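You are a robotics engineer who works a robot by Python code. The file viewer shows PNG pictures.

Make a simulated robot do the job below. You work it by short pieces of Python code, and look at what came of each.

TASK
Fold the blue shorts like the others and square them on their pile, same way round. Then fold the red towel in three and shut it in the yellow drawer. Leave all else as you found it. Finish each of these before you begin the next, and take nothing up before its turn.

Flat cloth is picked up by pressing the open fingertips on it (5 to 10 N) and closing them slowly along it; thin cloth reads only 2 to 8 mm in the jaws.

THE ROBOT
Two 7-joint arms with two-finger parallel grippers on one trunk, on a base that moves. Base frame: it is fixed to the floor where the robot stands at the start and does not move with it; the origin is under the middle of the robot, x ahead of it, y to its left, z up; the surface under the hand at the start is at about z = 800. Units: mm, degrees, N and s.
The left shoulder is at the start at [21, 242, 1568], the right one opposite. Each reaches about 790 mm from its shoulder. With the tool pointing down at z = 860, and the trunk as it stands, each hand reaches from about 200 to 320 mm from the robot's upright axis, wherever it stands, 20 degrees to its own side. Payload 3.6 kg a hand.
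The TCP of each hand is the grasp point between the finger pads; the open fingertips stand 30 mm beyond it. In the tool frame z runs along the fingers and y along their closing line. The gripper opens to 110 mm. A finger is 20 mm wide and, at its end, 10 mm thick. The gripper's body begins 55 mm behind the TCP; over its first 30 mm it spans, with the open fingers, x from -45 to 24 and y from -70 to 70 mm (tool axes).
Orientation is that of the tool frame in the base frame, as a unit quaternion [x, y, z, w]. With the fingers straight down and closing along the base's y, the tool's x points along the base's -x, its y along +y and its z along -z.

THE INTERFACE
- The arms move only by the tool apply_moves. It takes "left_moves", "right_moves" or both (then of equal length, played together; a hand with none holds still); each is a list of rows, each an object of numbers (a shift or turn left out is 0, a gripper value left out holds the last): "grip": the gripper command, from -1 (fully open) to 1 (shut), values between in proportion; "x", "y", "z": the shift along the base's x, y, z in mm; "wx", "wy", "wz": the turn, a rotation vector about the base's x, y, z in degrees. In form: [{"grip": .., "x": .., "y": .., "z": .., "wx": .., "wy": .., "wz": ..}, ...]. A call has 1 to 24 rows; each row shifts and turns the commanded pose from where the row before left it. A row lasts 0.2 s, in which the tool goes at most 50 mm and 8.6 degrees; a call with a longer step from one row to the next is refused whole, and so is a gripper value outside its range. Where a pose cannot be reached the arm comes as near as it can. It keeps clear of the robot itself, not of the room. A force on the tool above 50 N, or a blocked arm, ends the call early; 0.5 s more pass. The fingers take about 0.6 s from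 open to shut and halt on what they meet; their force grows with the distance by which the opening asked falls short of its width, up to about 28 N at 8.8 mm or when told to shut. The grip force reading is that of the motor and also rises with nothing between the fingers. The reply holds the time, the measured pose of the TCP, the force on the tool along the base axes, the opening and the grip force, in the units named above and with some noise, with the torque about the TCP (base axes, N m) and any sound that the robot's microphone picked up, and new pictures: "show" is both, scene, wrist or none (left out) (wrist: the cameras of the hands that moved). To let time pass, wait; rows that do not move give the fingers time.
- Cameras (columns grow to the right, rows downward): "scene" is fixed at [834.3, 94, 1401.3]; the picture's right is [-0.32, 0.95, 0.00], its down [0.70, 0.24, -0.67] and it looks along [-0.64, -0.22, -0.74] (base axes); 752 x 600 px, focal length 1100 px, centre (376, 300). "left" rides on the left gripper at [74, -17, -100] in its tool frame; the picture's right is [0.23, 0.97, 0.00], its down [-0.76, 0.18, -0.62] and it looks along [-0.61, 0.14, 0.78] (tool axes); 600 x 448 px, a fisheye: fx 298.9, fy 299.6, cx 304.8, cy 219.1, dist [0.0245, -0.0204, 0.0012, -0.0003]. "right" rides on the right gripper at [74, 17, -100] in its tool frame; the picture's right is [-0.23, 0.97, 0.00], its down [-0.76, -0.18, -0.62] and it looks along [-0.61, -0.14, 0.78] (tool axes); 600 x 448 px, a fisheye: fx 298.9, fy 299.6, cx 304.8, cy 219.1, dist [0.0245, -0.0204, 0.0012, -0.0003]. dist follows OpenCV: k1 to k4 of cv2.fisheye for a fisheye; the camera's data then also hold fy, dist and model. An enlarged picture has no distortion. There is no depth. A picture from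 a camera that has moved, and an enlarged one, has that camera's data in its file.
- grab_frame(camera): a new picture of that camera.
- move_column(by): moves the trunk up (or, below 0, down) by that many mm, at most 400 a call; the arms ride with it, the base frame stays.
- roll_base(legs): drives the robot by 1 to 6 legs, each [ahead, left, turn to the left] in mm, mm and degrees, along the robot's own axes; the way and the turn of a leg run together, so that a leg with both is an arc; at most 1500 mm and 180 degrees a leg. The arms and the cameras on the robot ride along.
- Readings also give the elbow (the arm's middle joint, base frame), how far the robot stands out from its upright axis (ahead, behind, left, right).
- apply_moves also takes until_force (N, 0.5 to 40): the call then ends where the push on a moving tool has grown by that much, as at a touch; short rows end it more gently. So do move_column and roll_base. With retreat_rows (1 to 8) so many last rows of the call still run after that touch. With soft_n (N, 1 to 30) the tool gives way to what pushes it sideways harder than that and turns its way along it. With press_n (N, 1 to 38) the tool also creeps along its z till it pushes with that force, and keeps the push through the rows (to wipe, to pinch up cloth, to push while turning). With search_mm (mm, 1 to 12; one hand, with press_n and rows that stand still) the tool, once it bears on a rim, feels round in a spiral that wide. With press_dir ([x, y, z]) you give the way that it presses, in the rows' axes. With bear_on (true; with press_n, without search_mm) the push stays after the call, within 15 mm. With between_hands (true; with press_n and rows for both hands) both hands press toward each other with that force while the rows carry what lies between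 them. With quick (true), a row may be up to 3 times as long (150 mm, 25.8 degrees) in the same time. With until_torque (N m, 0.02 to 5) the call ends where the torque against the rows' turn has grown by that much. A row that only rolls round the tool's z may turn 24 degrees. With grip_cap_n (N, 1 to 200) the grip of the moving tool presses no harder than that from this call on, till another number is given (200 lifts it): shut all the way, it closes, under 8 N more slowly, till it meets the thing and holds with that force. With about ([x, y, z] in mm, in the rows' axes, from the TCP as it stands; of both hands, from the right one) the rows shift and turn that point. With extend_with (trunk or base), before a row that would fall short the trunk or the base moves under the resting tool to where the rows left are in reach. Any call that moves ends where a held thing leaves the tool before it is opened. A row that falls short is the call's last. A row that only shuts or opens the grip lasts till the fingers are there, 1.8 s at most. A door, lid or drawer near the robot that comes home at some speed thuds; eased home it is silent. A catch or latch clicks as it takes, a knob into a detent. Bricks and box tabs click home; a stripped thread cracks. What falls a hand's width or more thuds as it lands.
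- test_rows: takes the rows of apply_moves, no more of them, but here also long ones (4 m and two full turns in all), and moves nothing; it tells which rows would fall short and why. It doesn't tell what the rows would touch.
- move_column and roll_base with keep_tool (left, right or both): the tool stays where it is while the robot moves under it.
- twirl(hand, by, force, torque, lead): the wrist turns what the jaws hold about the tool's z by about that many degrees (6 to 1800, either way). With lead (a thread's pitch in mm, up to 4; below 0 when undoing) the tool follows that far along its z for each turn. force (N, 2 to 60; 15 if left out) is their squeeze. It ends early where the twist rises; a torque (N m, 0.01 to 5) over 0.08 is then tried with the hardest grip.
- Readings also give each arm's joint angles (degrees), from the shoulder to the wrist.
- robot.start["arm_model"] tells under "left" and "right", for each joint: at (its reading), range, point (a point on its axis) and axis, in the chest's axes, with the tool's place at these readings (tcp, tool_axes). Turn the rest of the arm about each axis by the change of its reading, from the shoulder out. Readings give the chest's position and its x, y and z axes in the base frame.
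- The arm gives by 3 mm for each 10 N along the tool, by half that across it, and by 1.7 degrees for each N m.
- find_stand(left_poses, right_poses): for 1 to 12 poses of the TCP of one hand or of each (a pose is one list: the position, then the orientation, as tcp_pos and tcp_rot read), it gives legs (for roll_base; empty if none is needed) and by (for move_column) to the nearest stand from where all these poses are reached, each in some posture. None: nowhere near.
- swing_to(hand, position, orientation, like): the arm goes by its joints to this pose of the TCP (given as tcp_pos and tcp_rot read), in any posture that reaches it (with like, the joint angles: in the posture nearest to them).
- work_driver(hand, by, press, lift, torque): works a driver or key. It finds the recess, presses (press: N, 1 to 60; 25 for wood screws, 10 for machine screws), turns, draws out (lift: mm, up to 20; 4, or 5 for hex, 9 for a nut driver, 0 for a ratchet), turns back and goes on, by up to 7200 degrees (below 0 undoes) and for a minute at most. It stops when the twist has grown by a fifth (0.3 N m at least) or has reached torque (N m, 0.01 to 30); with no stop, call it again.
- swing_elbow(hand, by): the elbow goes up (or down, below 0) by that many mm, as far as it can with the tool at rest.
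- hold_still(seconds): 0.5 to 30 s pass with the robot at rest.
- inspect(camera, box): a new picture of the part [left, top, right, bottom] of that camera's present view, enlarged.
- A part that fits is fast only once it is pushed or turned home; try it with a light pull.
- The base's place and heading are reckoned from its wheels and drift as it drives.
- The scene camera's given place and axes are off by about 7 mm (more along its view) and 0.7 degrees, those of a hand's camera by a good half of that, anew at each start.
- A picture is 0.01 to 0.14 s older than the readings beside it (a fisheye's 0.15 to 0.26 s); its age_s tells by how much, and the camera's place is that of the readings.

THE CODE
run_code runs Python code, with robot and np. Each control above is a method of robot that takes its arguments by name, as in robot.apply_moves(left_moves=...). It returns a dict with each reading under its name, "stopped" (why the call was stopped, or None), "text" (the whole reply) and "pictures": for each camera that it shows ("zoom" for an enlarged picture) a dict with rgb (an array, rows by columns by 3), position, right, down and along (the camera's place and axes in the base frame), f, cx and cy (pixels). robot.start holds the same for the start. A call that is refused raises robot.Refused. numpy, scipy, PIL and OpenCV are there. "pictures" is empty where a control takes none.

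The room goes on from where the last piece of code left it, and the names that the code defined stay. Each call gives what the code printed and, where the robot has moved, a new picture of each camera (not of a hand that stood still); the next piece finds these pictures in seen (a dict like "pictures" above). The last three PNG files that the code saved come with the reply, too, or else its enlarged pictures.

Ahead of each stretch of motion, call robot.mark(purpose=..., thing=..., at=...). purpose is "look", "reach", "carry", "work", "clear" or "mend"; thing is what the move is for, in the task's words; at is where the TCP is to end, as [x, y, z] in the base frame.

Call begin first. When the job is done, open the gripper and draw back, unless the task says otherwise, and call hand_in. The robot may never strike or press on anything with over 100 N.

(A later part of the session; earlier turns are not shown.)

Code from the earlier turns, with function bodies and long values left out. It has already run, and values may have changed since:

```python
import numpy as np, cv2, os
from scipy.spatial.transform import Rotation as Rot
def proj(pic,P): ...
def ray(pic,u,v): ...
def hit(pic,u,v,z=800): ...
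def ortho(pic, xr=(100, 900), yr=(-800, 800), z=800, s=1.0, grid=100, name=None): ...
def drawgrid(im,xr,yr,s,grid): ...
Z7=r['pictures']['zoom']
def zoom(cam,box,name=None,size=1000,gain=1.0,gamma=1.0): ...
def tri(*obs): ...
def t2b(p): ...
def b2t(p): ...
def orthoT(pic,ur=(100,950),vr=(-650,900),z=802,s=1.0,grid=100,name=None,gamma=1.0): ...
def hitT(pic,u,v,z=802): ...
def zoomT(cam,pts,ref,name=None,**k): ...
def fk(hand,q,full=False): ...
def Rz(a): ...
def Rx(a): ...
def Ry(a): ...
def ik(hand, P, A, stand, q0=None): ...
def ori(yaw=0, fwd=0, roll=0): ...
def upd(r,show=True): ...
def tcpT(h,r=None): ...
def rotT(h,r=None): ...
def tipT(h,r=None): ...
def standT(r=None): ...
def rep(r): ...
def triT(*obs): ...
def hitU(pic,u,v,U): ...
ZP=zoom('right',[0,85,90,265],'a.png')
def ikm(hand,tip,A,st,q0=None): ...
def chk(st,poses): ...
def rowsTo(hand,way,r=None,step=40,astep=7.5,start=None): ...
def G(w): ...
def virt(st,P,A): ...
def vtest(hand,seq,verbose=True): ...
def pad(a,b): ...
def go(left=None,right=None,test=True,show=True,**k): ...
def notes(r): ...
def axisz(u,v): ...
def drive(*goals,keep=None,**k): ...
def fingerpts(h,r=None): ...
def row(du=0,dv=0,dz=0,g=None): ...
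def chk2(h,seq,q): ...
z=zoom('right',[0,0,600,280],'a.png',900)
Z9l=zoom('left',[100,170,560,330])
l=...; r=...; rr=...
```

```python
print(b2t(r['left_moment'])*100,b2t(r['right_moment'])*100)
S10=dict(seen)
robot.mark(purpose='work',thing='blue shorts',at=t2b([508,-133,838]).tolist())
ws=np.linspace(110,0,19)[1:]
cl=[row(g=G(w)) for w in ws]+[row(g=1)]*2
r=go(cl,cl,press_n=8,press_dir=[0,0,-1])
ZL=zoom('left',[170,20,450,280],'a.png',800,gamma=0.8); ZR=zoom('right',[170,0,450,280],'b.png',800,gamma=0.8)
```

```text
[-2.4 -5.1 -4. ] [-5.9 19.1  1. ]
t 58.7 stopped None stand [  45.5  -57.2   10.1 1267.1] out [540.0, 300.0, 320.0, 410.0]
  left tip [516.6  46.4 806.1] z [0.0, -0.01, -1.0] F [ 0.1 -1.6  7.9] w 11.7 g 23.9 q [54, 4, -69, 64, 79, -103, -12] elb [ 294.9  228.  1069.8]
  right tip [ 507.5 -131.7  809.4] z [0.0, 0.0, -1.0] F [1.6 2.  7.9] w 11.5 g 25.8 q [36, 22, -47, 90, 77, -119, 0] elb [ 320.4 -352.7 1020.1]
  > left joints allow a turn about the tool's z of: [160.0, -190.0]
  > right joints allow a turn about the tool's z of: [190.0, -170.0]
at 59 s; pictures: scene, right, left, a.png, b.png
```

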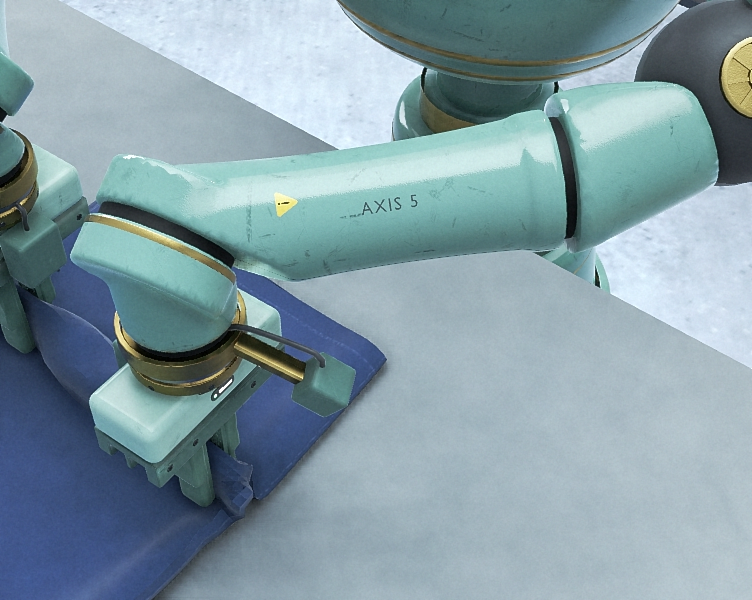

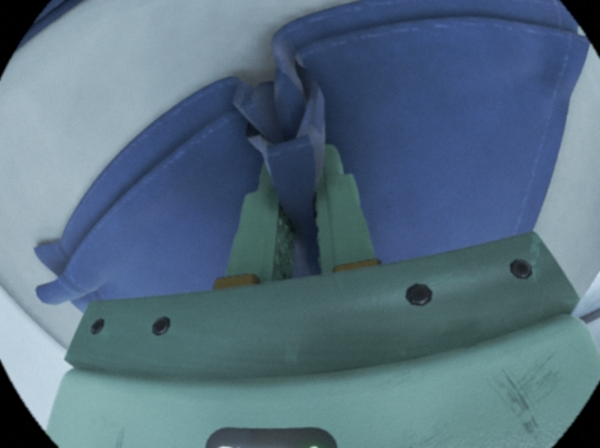

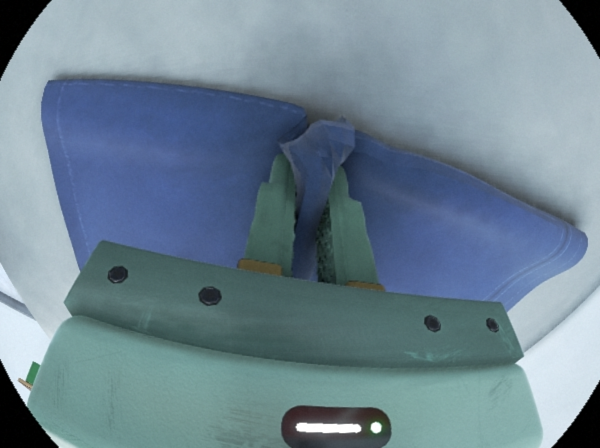

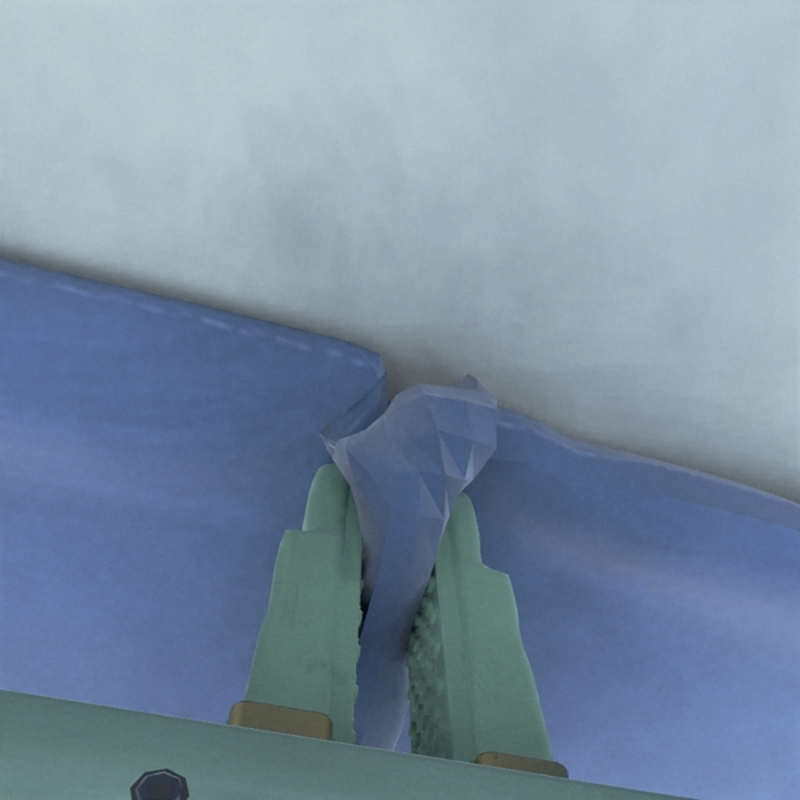

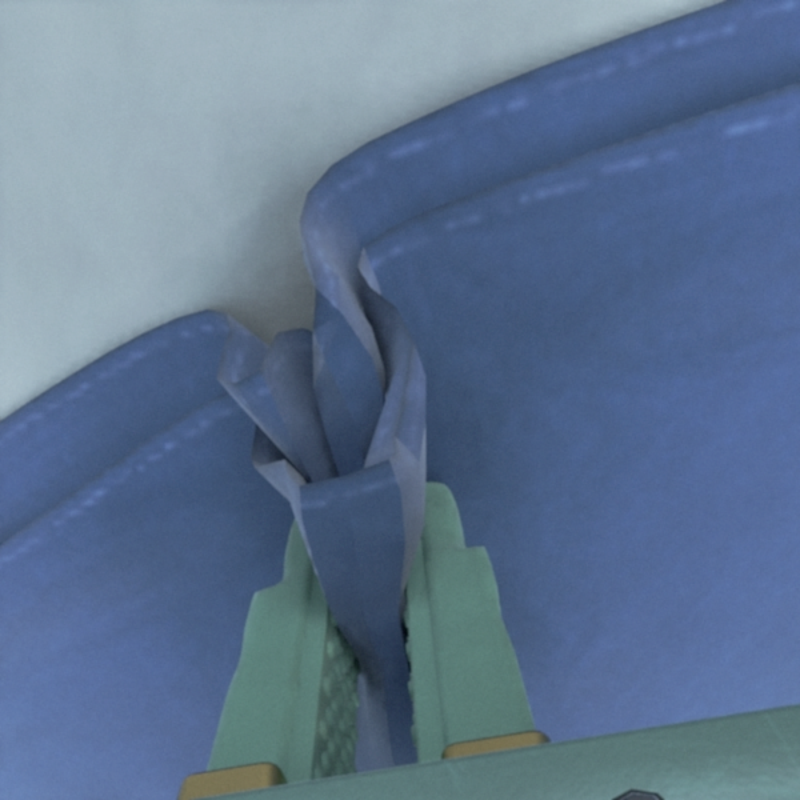

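```python
robot.mark(purpose='carry',thing='blue shorts',at=t2b([778,-504,890]).tolist())
def pitch(a,A): return Rot.from_rotvec(np.radians(-a)*(Rz(3)@[0,1,0])).as_matrix()@A
Al0,Ar0=ori(-87),ori(93)
l=rowsTo('left',[((517,47,836),Al0,None,2),((527,48,980),pitch(8,Al0),None,6),((547,49,1092),pitch(25,Al0),None,6)])
rr=rowsTo('right',[((508,-132,838),Ar0,None,2),((518,-131,982),pitch(8,Ar0),None,6),((538,-130,1094),pitch(25,Ar0),None,6)])
Ar0=ori(93)
r=go(l,rr)
```

```text
t 62.1 stopped None stand [  45.5  -57.2   10.1 1266.9] out [530.0, 300.0, 360.0, 480.0]
  left tip [ 547.6   50.2 1087.7] z [0.42, 0.03, -0.91] F [-0.7 -0.7 -0.7] w 11.3 g 21.9 q [78, 14, -66, 101, 99, -130, 23] elb [ 339.1  289.9 1188. ]
  right tip [ 538.3 -131.9 1090. ] z [0.42, 0.02, -0.91] F [ 0.7  0.7 -1.6] w 11.3 g 25.5 q [74, 36, -61, 121, 112, -141, 42] elb [ 416.1 -402.7 1183. ]
  > left joints allow a turn about the tool's z of: [200.0, -150.0]
  > right joints allow a turn about the tool's z of: [140.0, -220.0]
at 62 s; pictures: scene, right, left
```

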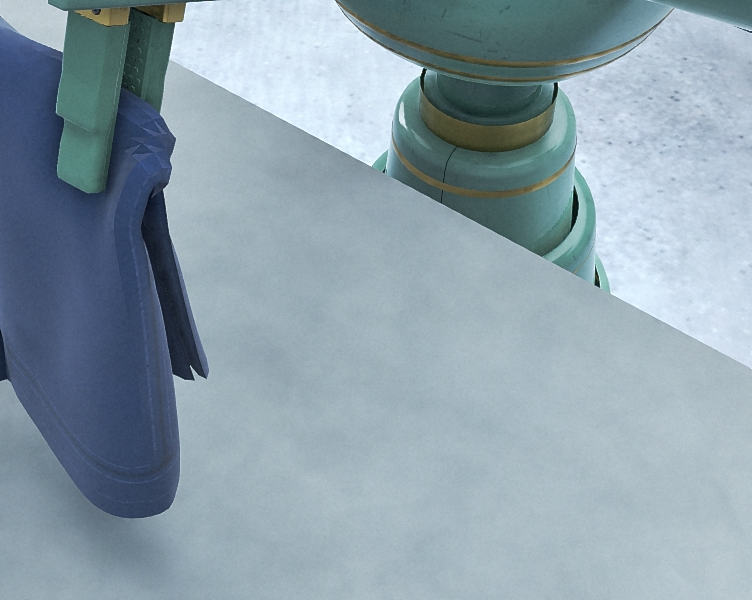

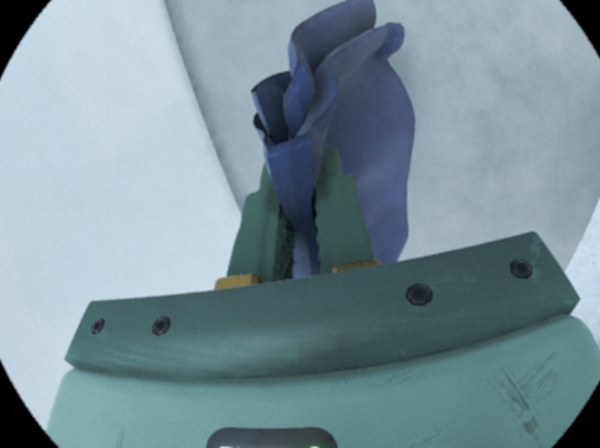

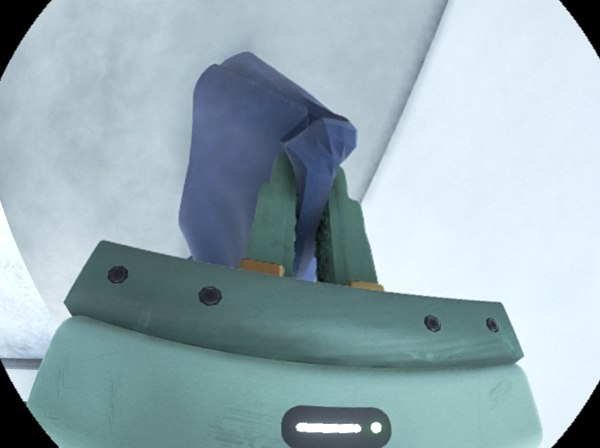

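```python
S11=dict(seen)
z=zoom('right',[0,0,600,10],'a.png',1000); Z11r=z
z=zoom('left',[0,150,200,448],'b.png',1000); Z11l=z
z=zoom('right',[220,0,440,280],'c.png',800,gamma=0.8)
```

```text
at 64 s; pictures: a.png, b.png, c.png
```

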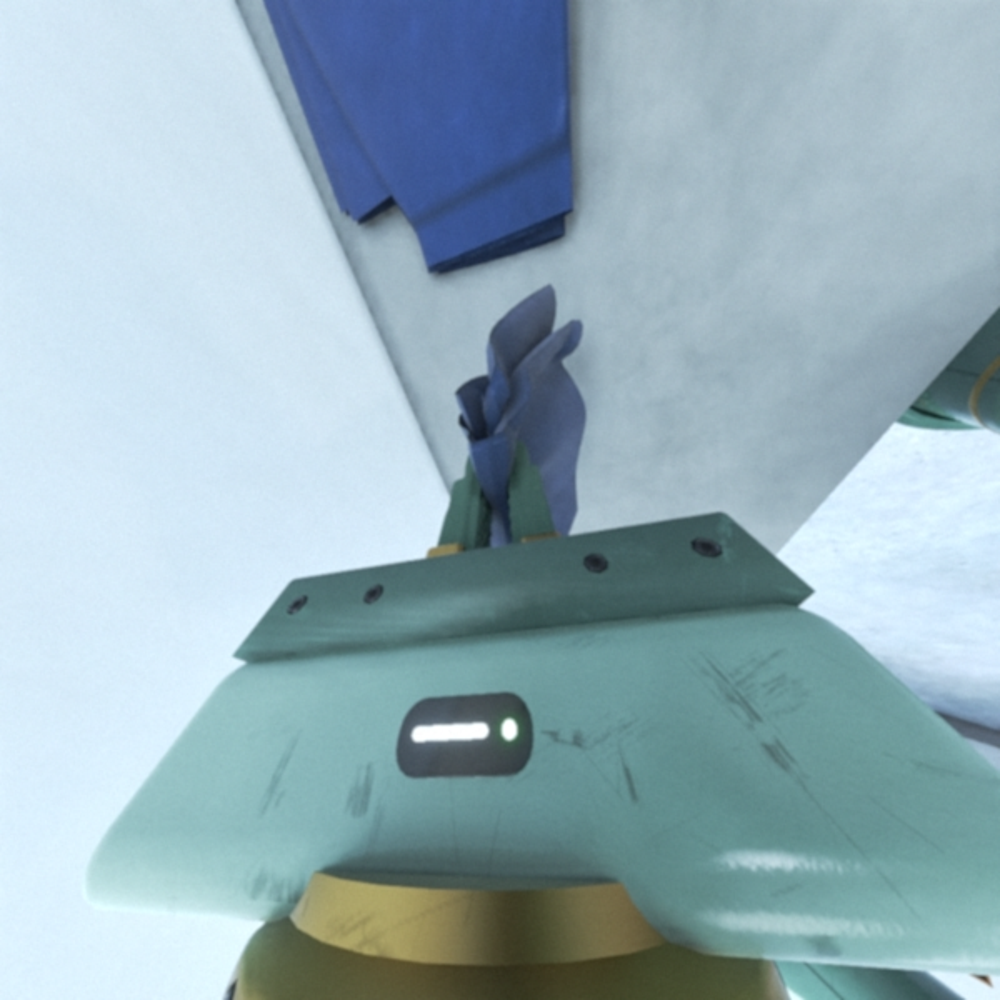

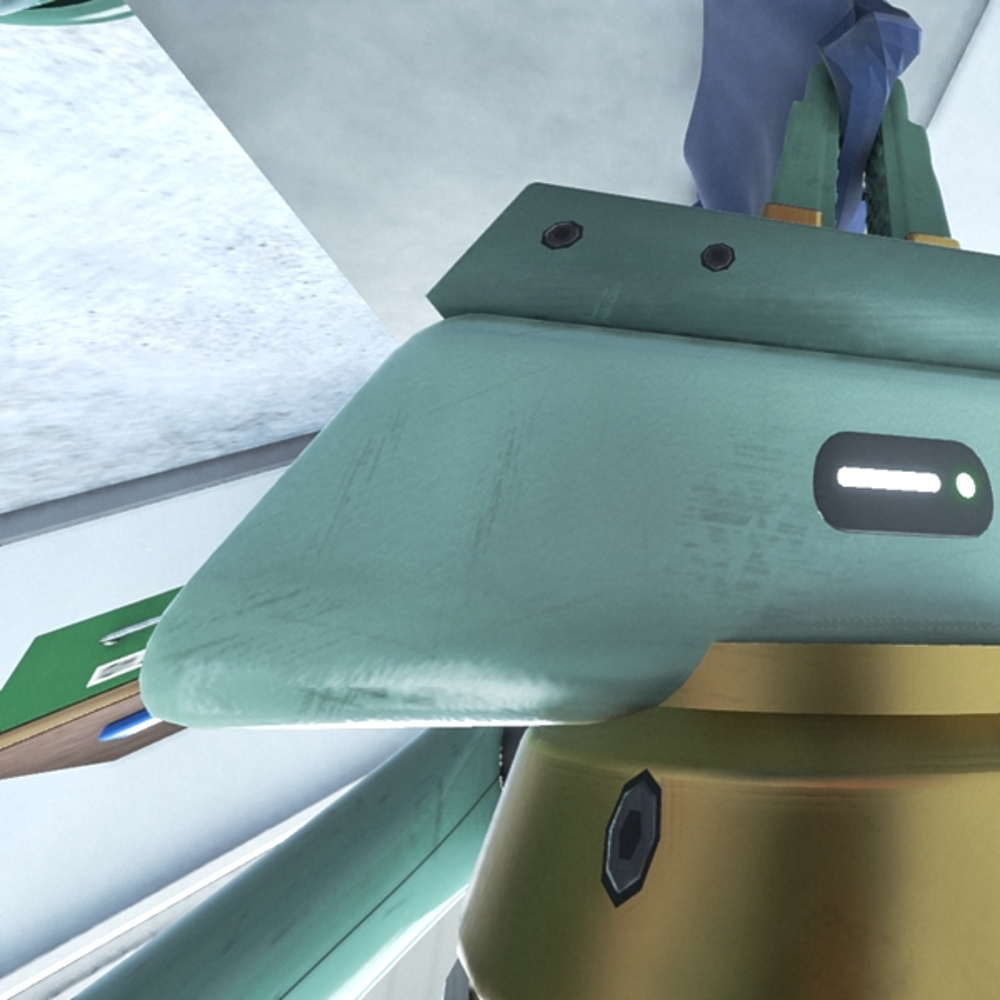

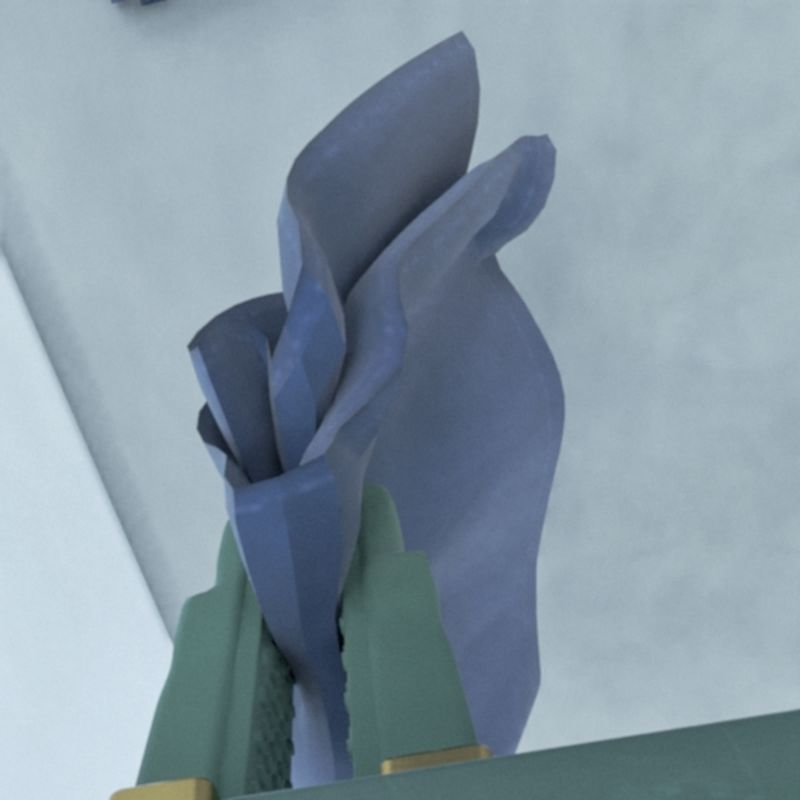

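```python
print('cam',b2t(Z11l['position']),b2t(Z11r['position']))
print('baseboard',hitT(Z11l,5*.6,512*.6,0),hitT(Z11l,310*.6,433*.6,0))
for zz in (650,750,800): print('green',zz,hitT(Z11l,36*.6,636*.6,zz),hitT(Z11l,180*.6,588*.6,zz),hitT(Z11l,2*.6,748*.6,zz+100))
Zp=zoom('right',[0,0,330,5]); 
orthoT(Z11r,(480,940),(-660,-180),z=832,s=2.0,grid=50,name='a.png')
orthoT(Z11l,(-900,600),(-2600,-300),z=0,s=0.45,grid=200,name='b.png')
print('waist near',triT((Z11r,571*.6,210*.6),(ZP,712*.6,292*.6),(Z7,70*.6,150*.6)))
print('waist far',triT((Z11r,430*.6,271*.6),(ZP,848*.6,798*.6),(Z7,365*.6,785*.6)))
print('hem far',triT((Z11r,355*.6,220*.6),(ZP,720*.6,911*.6),(Z7,188*.6,906*.6)))
```

```text
cam [ 473.   120.4 1199.1] [ 472.7 -208.1 1200.7]
baseboard [-1349.6 -2265.5     0. ] [ -711.  -2274.5     0. ]
green 650 [ -595.8 -1500.5   650. ] [ -434.5 -1513.8   650. ] [ -700.6 -1741.9   750. ]
green 750 [ -401.1 -1205.3   750. ] [ -269.2 -1216.2   750. ] [ -439.3 -1327.2   850. ]
green 800 [ -303.8 -1057.7   800. ] [ -186.6 -1067.4   800. ] [ -308.6 -1119.9   900. ]
waist near (array([ 552.2, -270.2,  818.6]), [1.9, 1.6, 0.5])
waist far (array([ 743.1, -263.6,  823.2]), [0.9, 4.4, 3.5])
hem far (array([ 854.3, -338.5,  813.7]), [1.7, 5.3, 3.6])
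at 64 s; pictures: a.png, b.png
```

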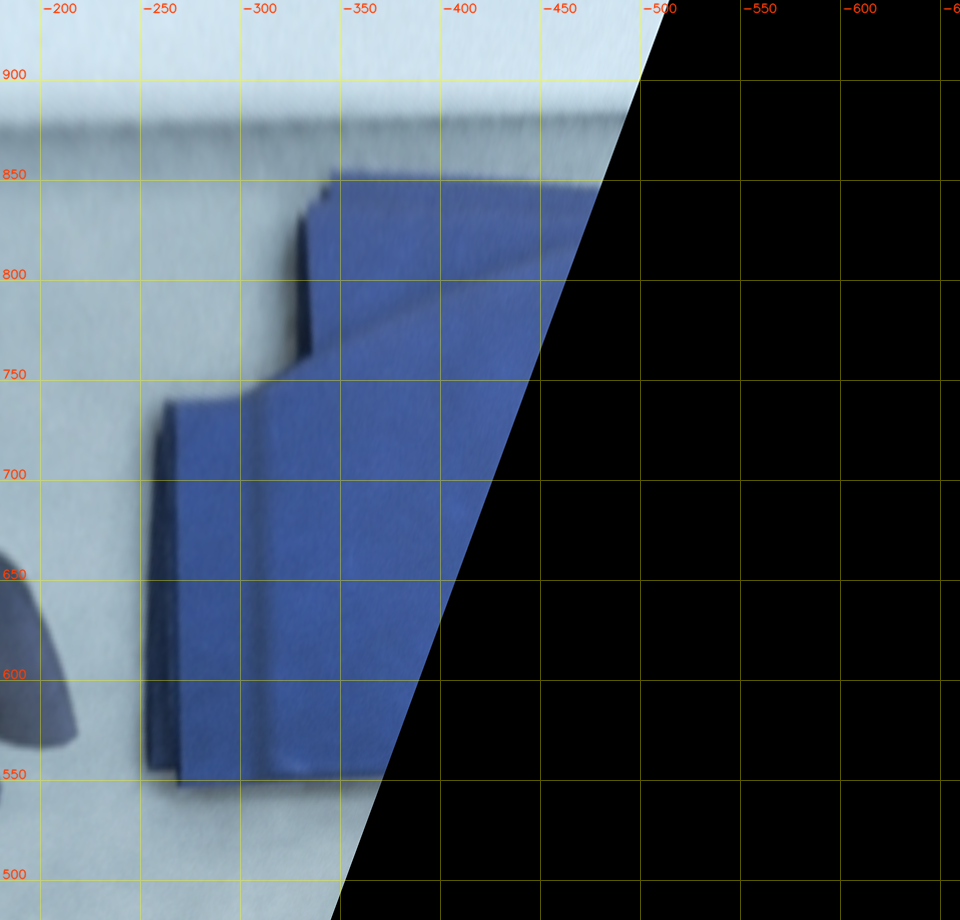

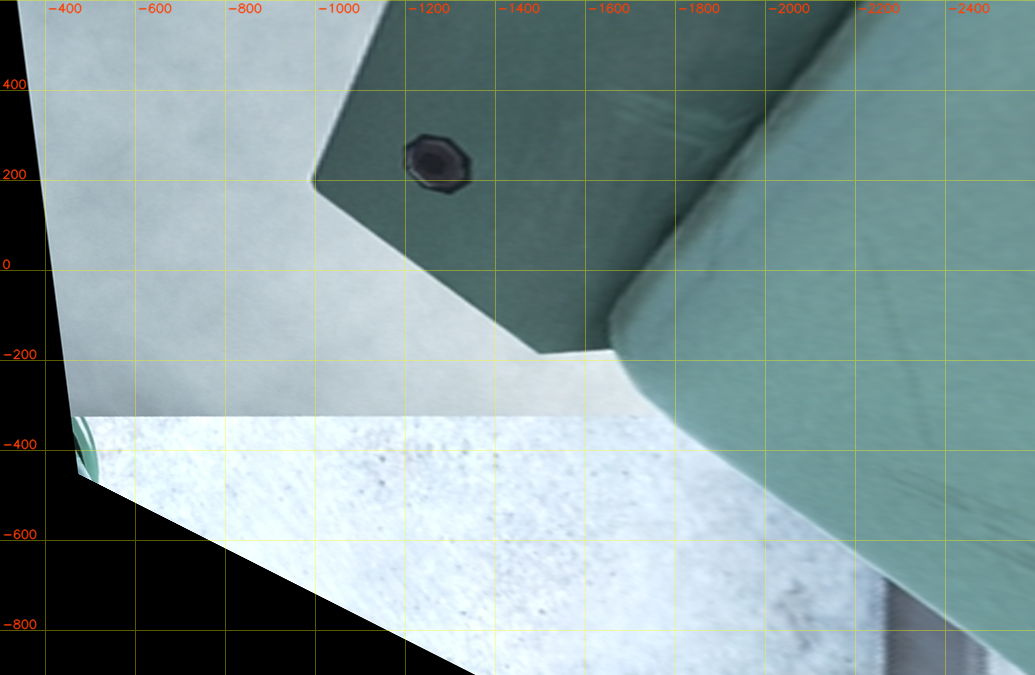

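```python
r=drive((-110,-600,14))
S12=dict(seen)
Z12=zoom('right',[0,0,600,10],'a.png',1000)
Z12b=zoom('right',[450,0,600,5],'b.png',1000)
```

```text
t 68.6 stopped None stand [-104.9 -591.    13.9 1266.5] out [530.0, 320.0, 360.0, 480.0]
  left tip [ 385.  -451.2 1087.6] z [0.42, 0.06, -0.91] F [-0.7 -0.2 -0.6] w 11.0 g 22.2 q [78, 14, -66, 101, 99, -130, 23] elb [ 161.4 -226.3 1187.8]
  right tip [ 388.1 -633.5 1090.2] z [0.41, 0.05, -0.91] F [ 0.2  0.7 -1.1] w 11.0 g 24.8 q [74, 36, -61, 121, 112, -141, 42] elb [ 284.2 -912.8 1182.9]
at 69 s; pictures: scene, right, left, a.png, b.png
```

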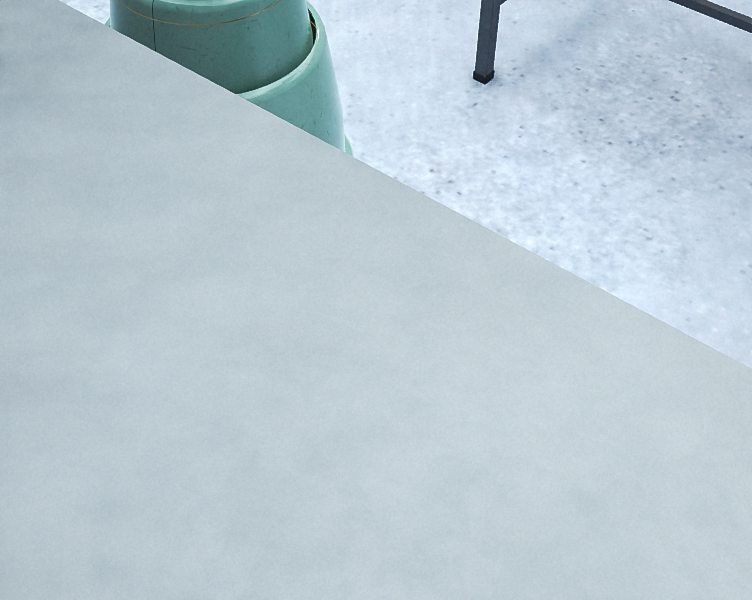

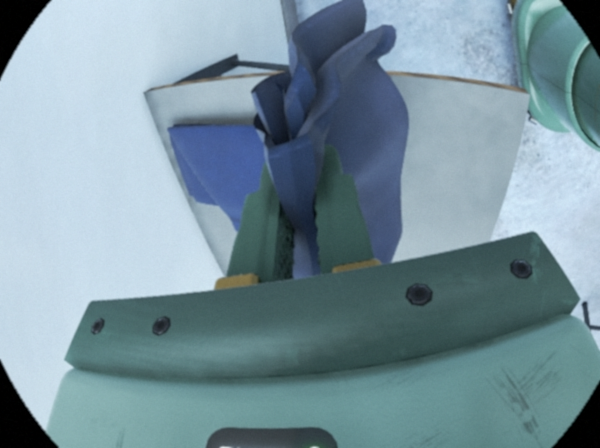

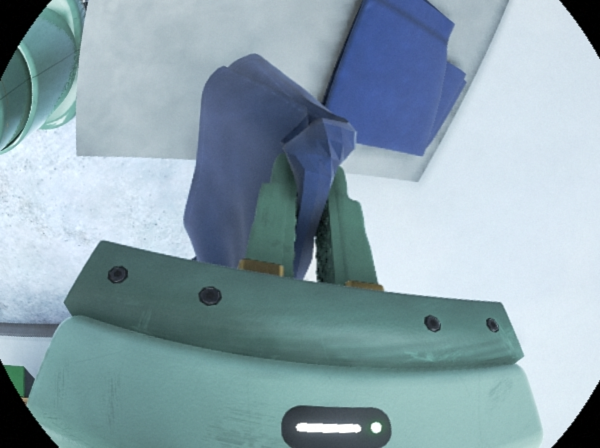

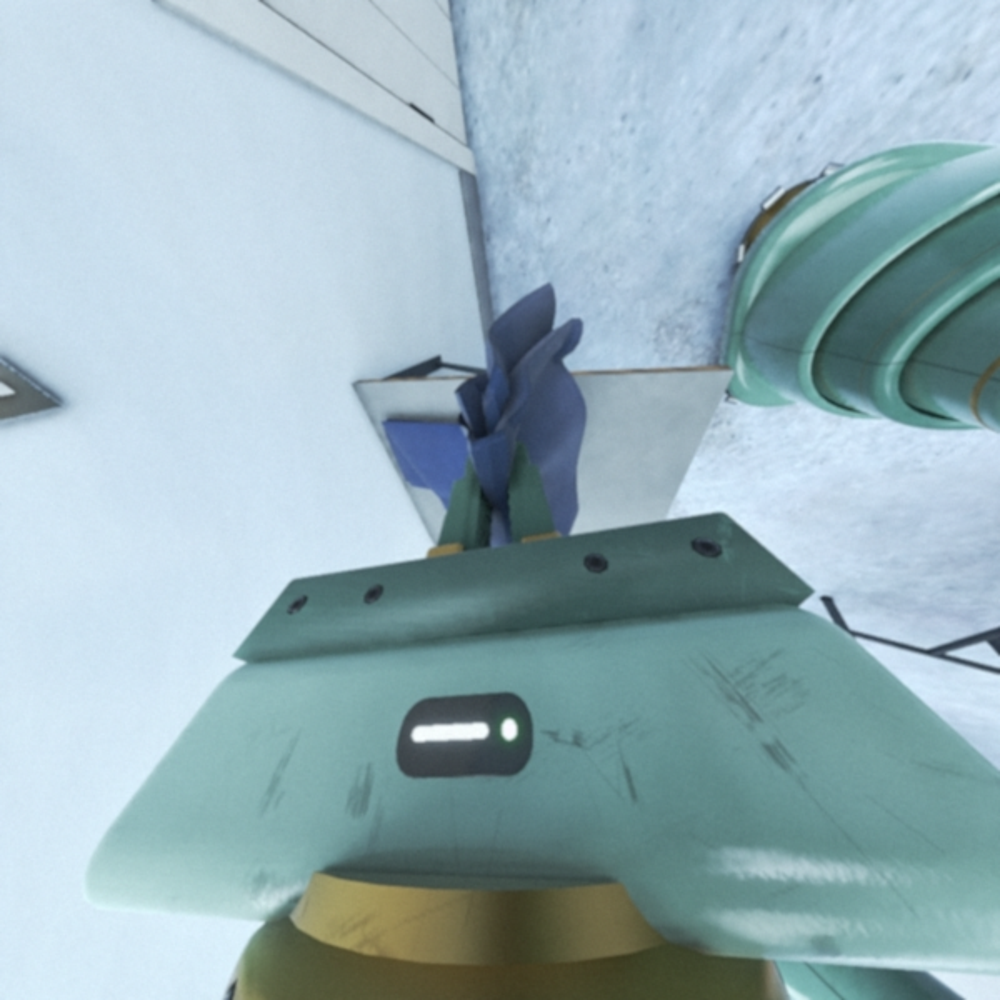

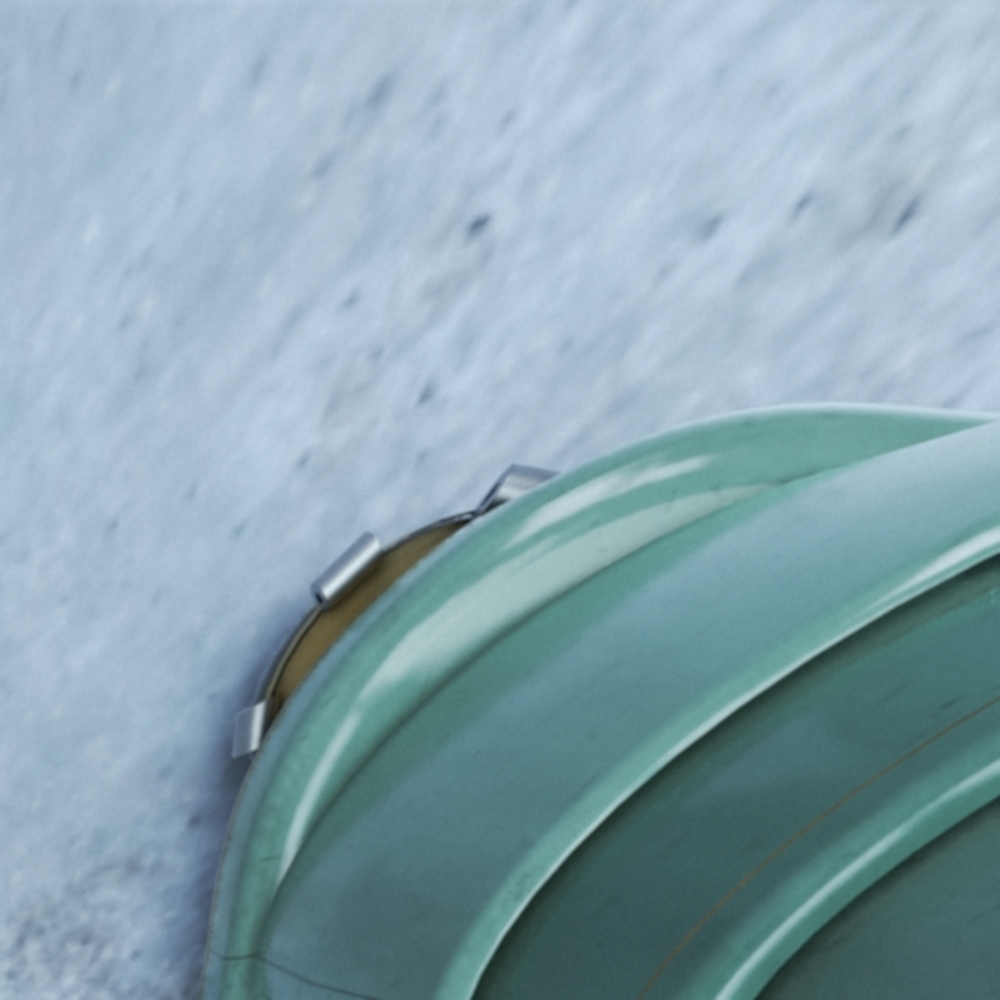

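```python
ZPl=zoom('left',[310,0,500,195],'a.png',900); ZPr=zoom('right',[135,50,290,240],'b.png',900)
Zf=zoom('right',[0,100,10,300],'c.png',700)
print('frame corner',hitU(Z12,62*.6,405*.6,895),hitU(Z12,0,358*.6,895),hitU(Z12,0,418*.6,895))
print('baseboard',hitT(Z12,477*.6,180*.6,0),hitT(Z12,493*.6,310*.6,0),'door',hitT(Z12,452*.6,5*.6,0))
print('table corners',hitT(Z12,354*.6,384*.6,800),hitT(Z12,730*.6,371*.6,800),hitT(S12['left'],77,155,800),hitT(S12['left'],418,181,800))
```

```text
frame corner [ 895.  -683.1 1161.7] [ 895.  -729.4 1161.5] [ 895.  -684.  1199.7]
baseboard [  912.7 -1023.8     0. ] [ 906.1 -671.5    0. ] door [  928.2 -1312.1     0. ]
table corners [ 909.6 -599.3  800. ] [ 210.8 -612.3  800. ] [362.6 -87.6 800. ] [1054.8 -133.2  800. ]
at 69 s; pictures: a.png, b.png, c.png
```

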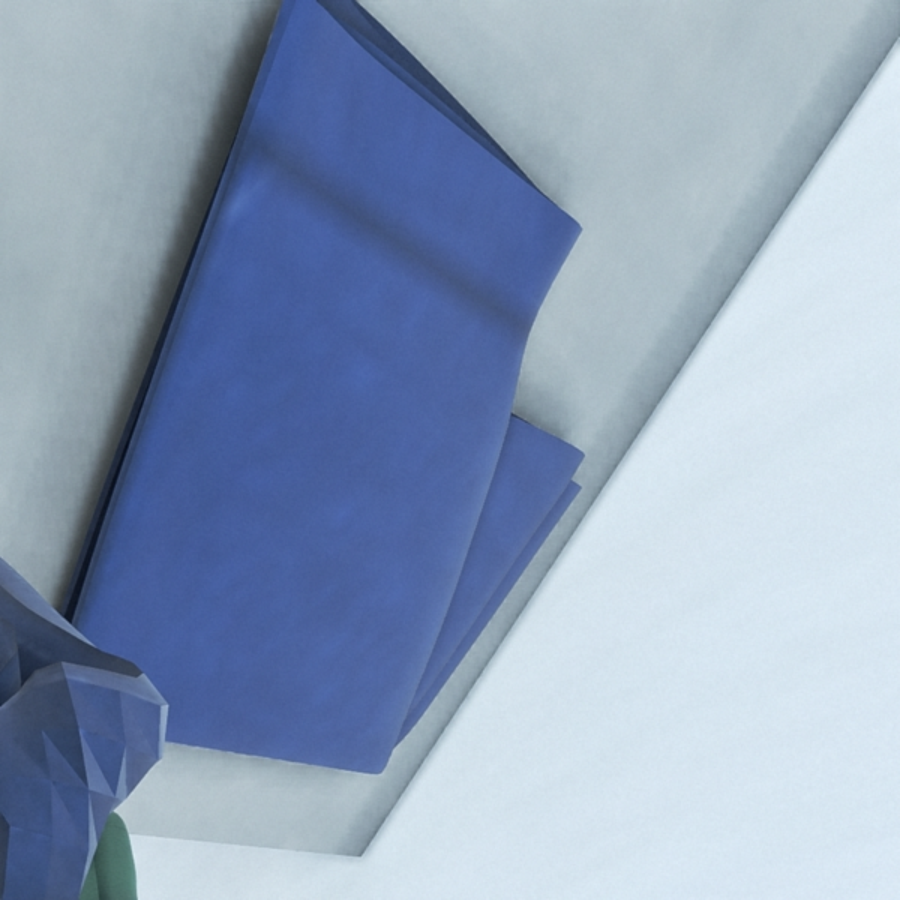

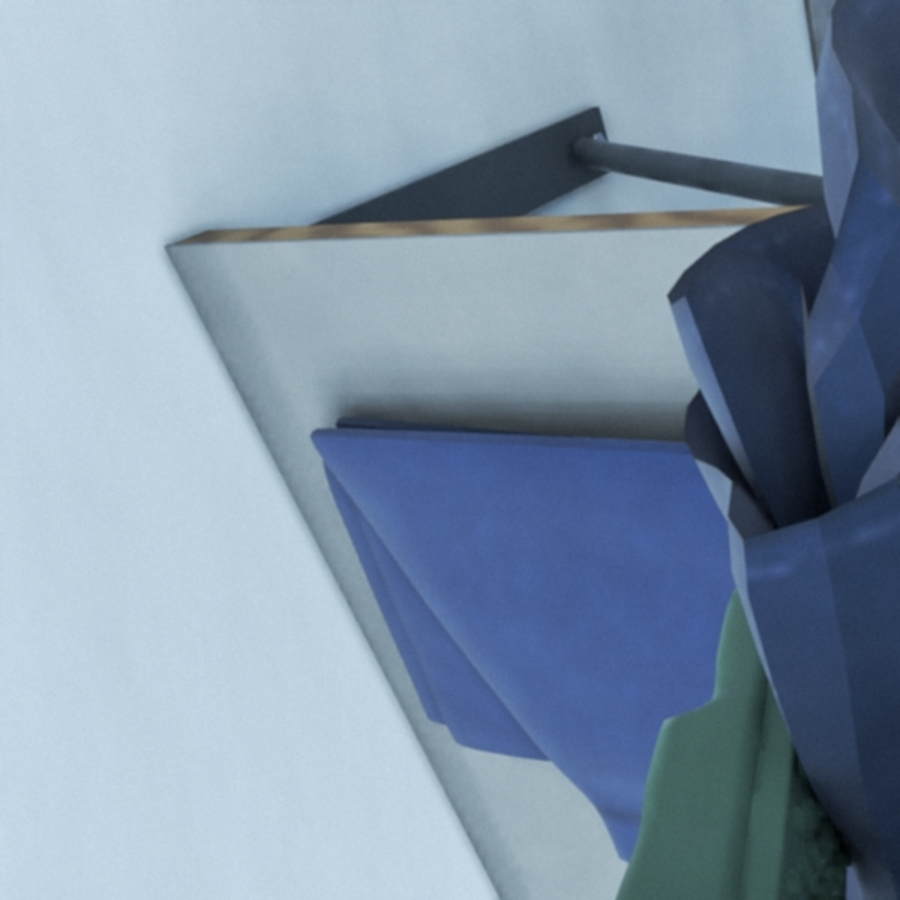

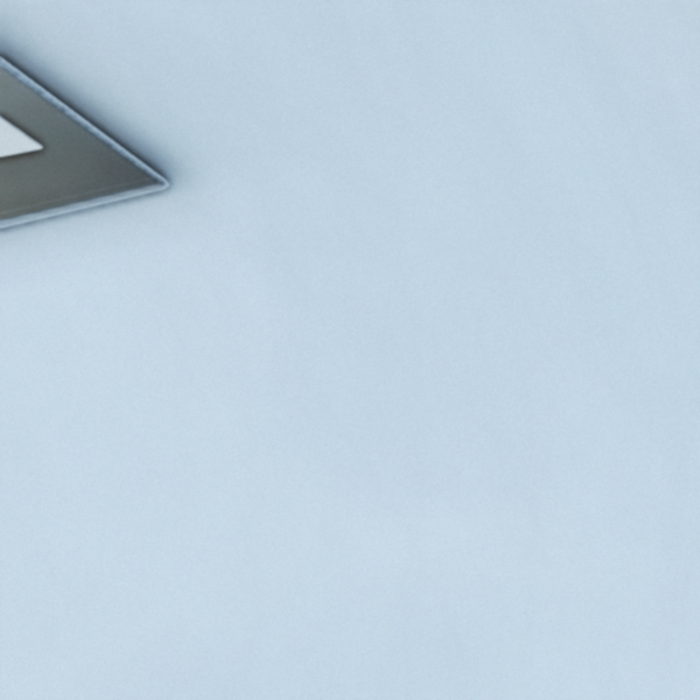

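```python
S12=dict(seen); k=1/1.5
print('fold far',triT((ZPl,380*k,773*k),(ZPr,313*k,434*k)))
print('waist far',triT((ZPl,581*k,229*k),(ZPr,621*k,858*k)))
print('hem',triT((ZPl,584*k,454*k),(ZPr,456*k,743*k)),triT((ZPl,581*k,487*k),(ZPr,428*k,717*k)))
print('table corner',triT((ZPl,361*k,855*k),(ZPr,166*k,246*k)),hitT(ZPl,361*k,855*k,800),hitT(ZPr,166*k,246*k,800))
print('table corners L',hitT(S12['left'],77,155,800),hitT(S12['left'],418,181,800))
Zw=zoom('left',[250,0,600,200])
orthoT(Zw,(480,940),(-660,-180),z=835,s=2.0,grid=20,name='a.png')
orthoT(ZPr,(480,940),(-660,-180),z=835,s=2.0,grid=20,name='b.png')
```

```text
fold far (array([ 830.1, -523.9,  831.3]), [1.6, 1.6])
waist far (array([ 734.9, -260.3,  832.5]), [1.0, 1.0])
hem (array([ 837. , -326.5,  828.4]), [0.9, 0.9]) (array([ 857.2, -339.3,  824.2]), [0.6, 0.6])
table corner (array([ 909.1, -602.6,  802.7]), [2.9, 2.9]) [ 908.  -602.9  800. ] [ 918.2 -601.   800. ]
table corners L [ 210.6 -599.8  800. ] [ 905.4 -600.7  800. ]
at 69 s; pictures: a.png, b.png
```

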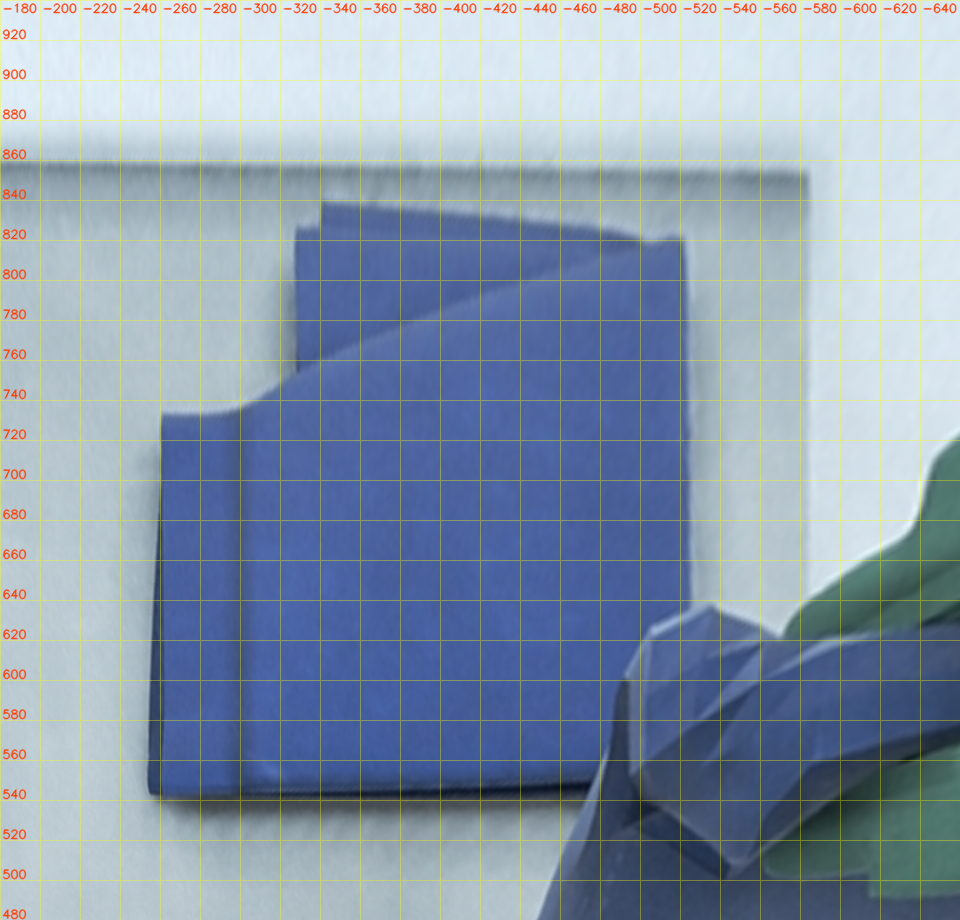

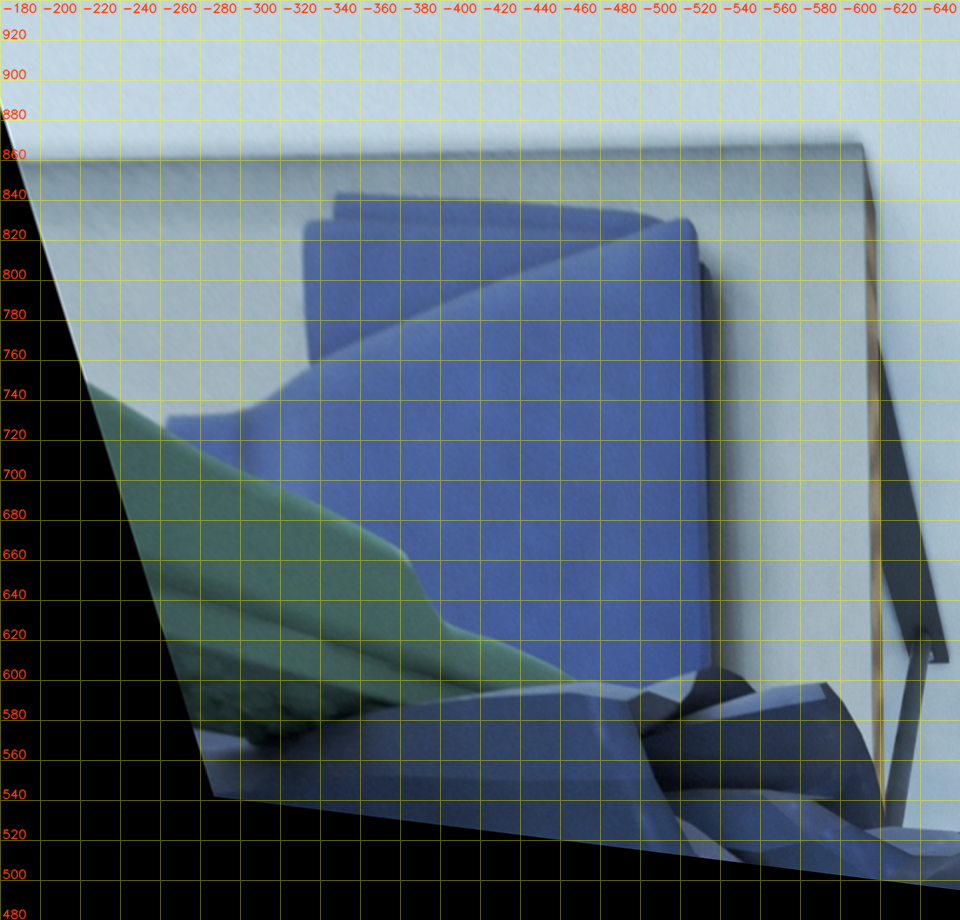

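```python
def vtest2(seq):
    kw={}
    for h,i in (('left',1),('right',3)):
        kw[h+'_moves']=rowsTo(h,[(*virt(s[0],s[i],s[i+1]),None,1) for s in seq])
    return robot.test_rows(**kw)['text'].replace('; with extend_with the robot looks for a place from which the rows are in reach','')
zs=standT()[3]
def pp(st,v,z,ro,du=0): return (st,(591+du,v,z),ori(0,0,ro),(771+du,v,z+2),ori(180,0,ro))
for stC in [(380,-850,62,zs),(370,-840,62,zs),(400,-850,65,zs),(390,-830,65,zs)]:
    print(stC,vtest2([pp(stC,-235,1090,55),pp(stC,-250,1055,55),pp(stC,-370,960,55),pp(stC,-478,865,55),pp(stC,-535,905,55)])[:330])
```

```text
(380, -850, 62, 1266.5) every row is in reach
(370, -840, 62, 1266.5) every row is in reach
(400, -850, 65, 1266.5) every row is in reach
(390, -830, 65, 1266.5) every row is in reach
at 69 s; pictures: scene
```

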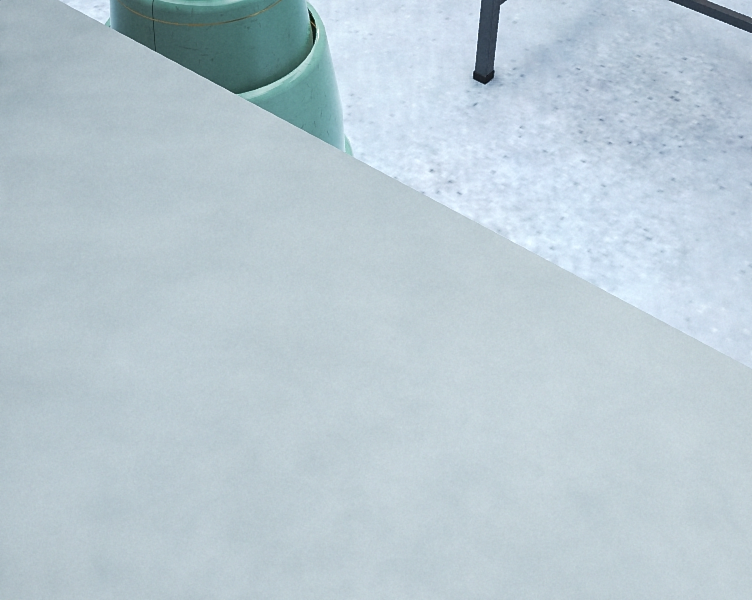

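```python
stC=(370,-840,62,zs)
s=pp(stC,-250,1092,52,du=-20)
Pl,Al=virt(stC,s[1],s[2]); Pr,Ar=virt(stC,s[3],s[4]); print(Pl,Pr)
l=rowsTo('left',[(Pl,Al,None,12)]); rr=rowsTo('right',[(Pr,Ar,None,12)])
r=go(l,rr)
c=standT(); print('right elbow at C',Rz(stC[2]-c[2])@(b2t(r['right_elbow'])-[c[0],c[1],0])+[stC[0],stC[1],0])
```

```text
[ 468.6 -347.1 1092. ] [ 588.7 -481.2 1094. ]
t 72.5 stopped None stand [-104.9 -590.9   13.9 1266.5] out [720.0, 320.0, 350.0, 380.0]
  left tip [ 468.9 -348.  1092.3] z [0.59, 0.52, -0.62] F [ 0.5 -0.2  0. ] w 10.8 g 21.3 q [79, 13, -75, 88, 68, -131, 46] elb [ 164.4 -234.7 1185. ]
  right tip [ 588.2 -481.5 1093.4] z [0.59, 0.53, -0.61] F [-1.3  1.4 -0.9] w 11.0 g 24.4 q [66, 14, -45, 75, 59, -73, -56] elb [ 281.  -805.4 1133.1]
  > left joints allow a turn about the tool's z of: [220.0, -180.0]
  > right joints allow a turn about the tool's z of: [260.0, -130.0]
right elbow at C [ 787.3 -695.6 1133.1]
at 73 s; pictures: scene, right, left
```

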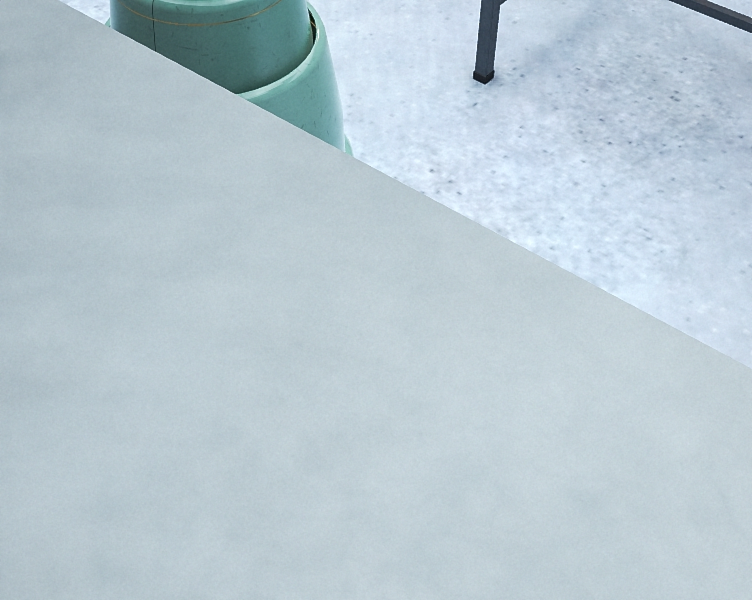

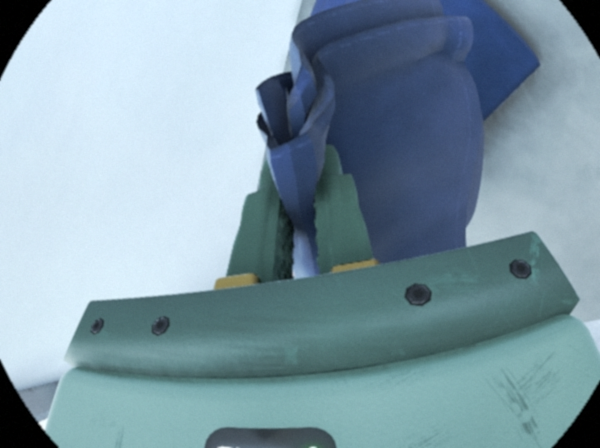

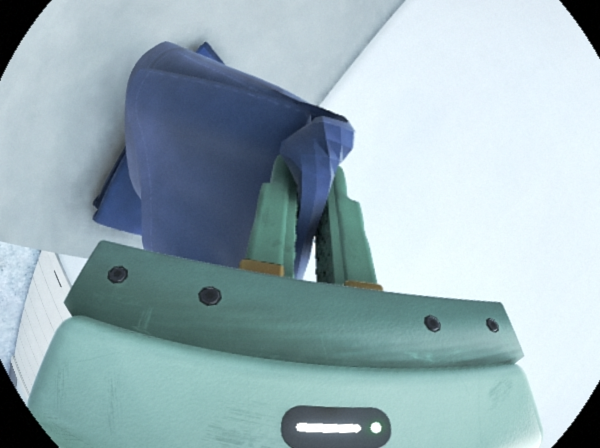

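```python
def maxelb(st,P,A):
    W=np.array(P,float)-220*A[:,2]; S=Rz(st[2])@[19.5,-241.5,0]+[st[0],st[1],st[3]]; d=W-S; D=np.linalg.norm(d); n=d/D
    a=(313**2-290**2+D*D)/(2*D); rr_=np.sqrt(max(0,313**2-a*a)); return round((S+a*n)[0]+rr_*np.sqrt(1-n[0]**2)),round(D)
for stC in [(320,-810,55,zs),(330,-830,57,zs),(340,-835,58,zs),(330,-845,60,zs),(310,-830,57,zs)]:
    seq=[pp(stC,-250,1090,52),pp(stC,-262,1055,52),pp(stC,-370,960,55),pp(stC,-478,865,55),pp(stC,-530,905,55)]
    print(stC[:3],[maxelb(stC,s[3],s[4]) for s in seq],vtest2(seq)[:200])
```

```text
(320, -810, 55) [(750, 565), (758, 558), (812, 486), (825, 457), (839, 403)] every row is in reach
(330, -830, 57) [(751, 571), (760, 563), (819, 490), (835, 457), (852, 402)] every row is in reach
(340, -835, 58) [(762, 567), (771, 560), (830, 485), (845, 452), (863, 396)] every row is in reach
(330, -845, 60) [(753, 572), (762, 564), (823, 490), (839, 457), (857, 401)] every row is in reach
(310, -830, 57) [(728, 579), (739, 572), (801, 499), (816, 467), (833, 414)] every row is in reach
at 76 s; pictures: scene
```

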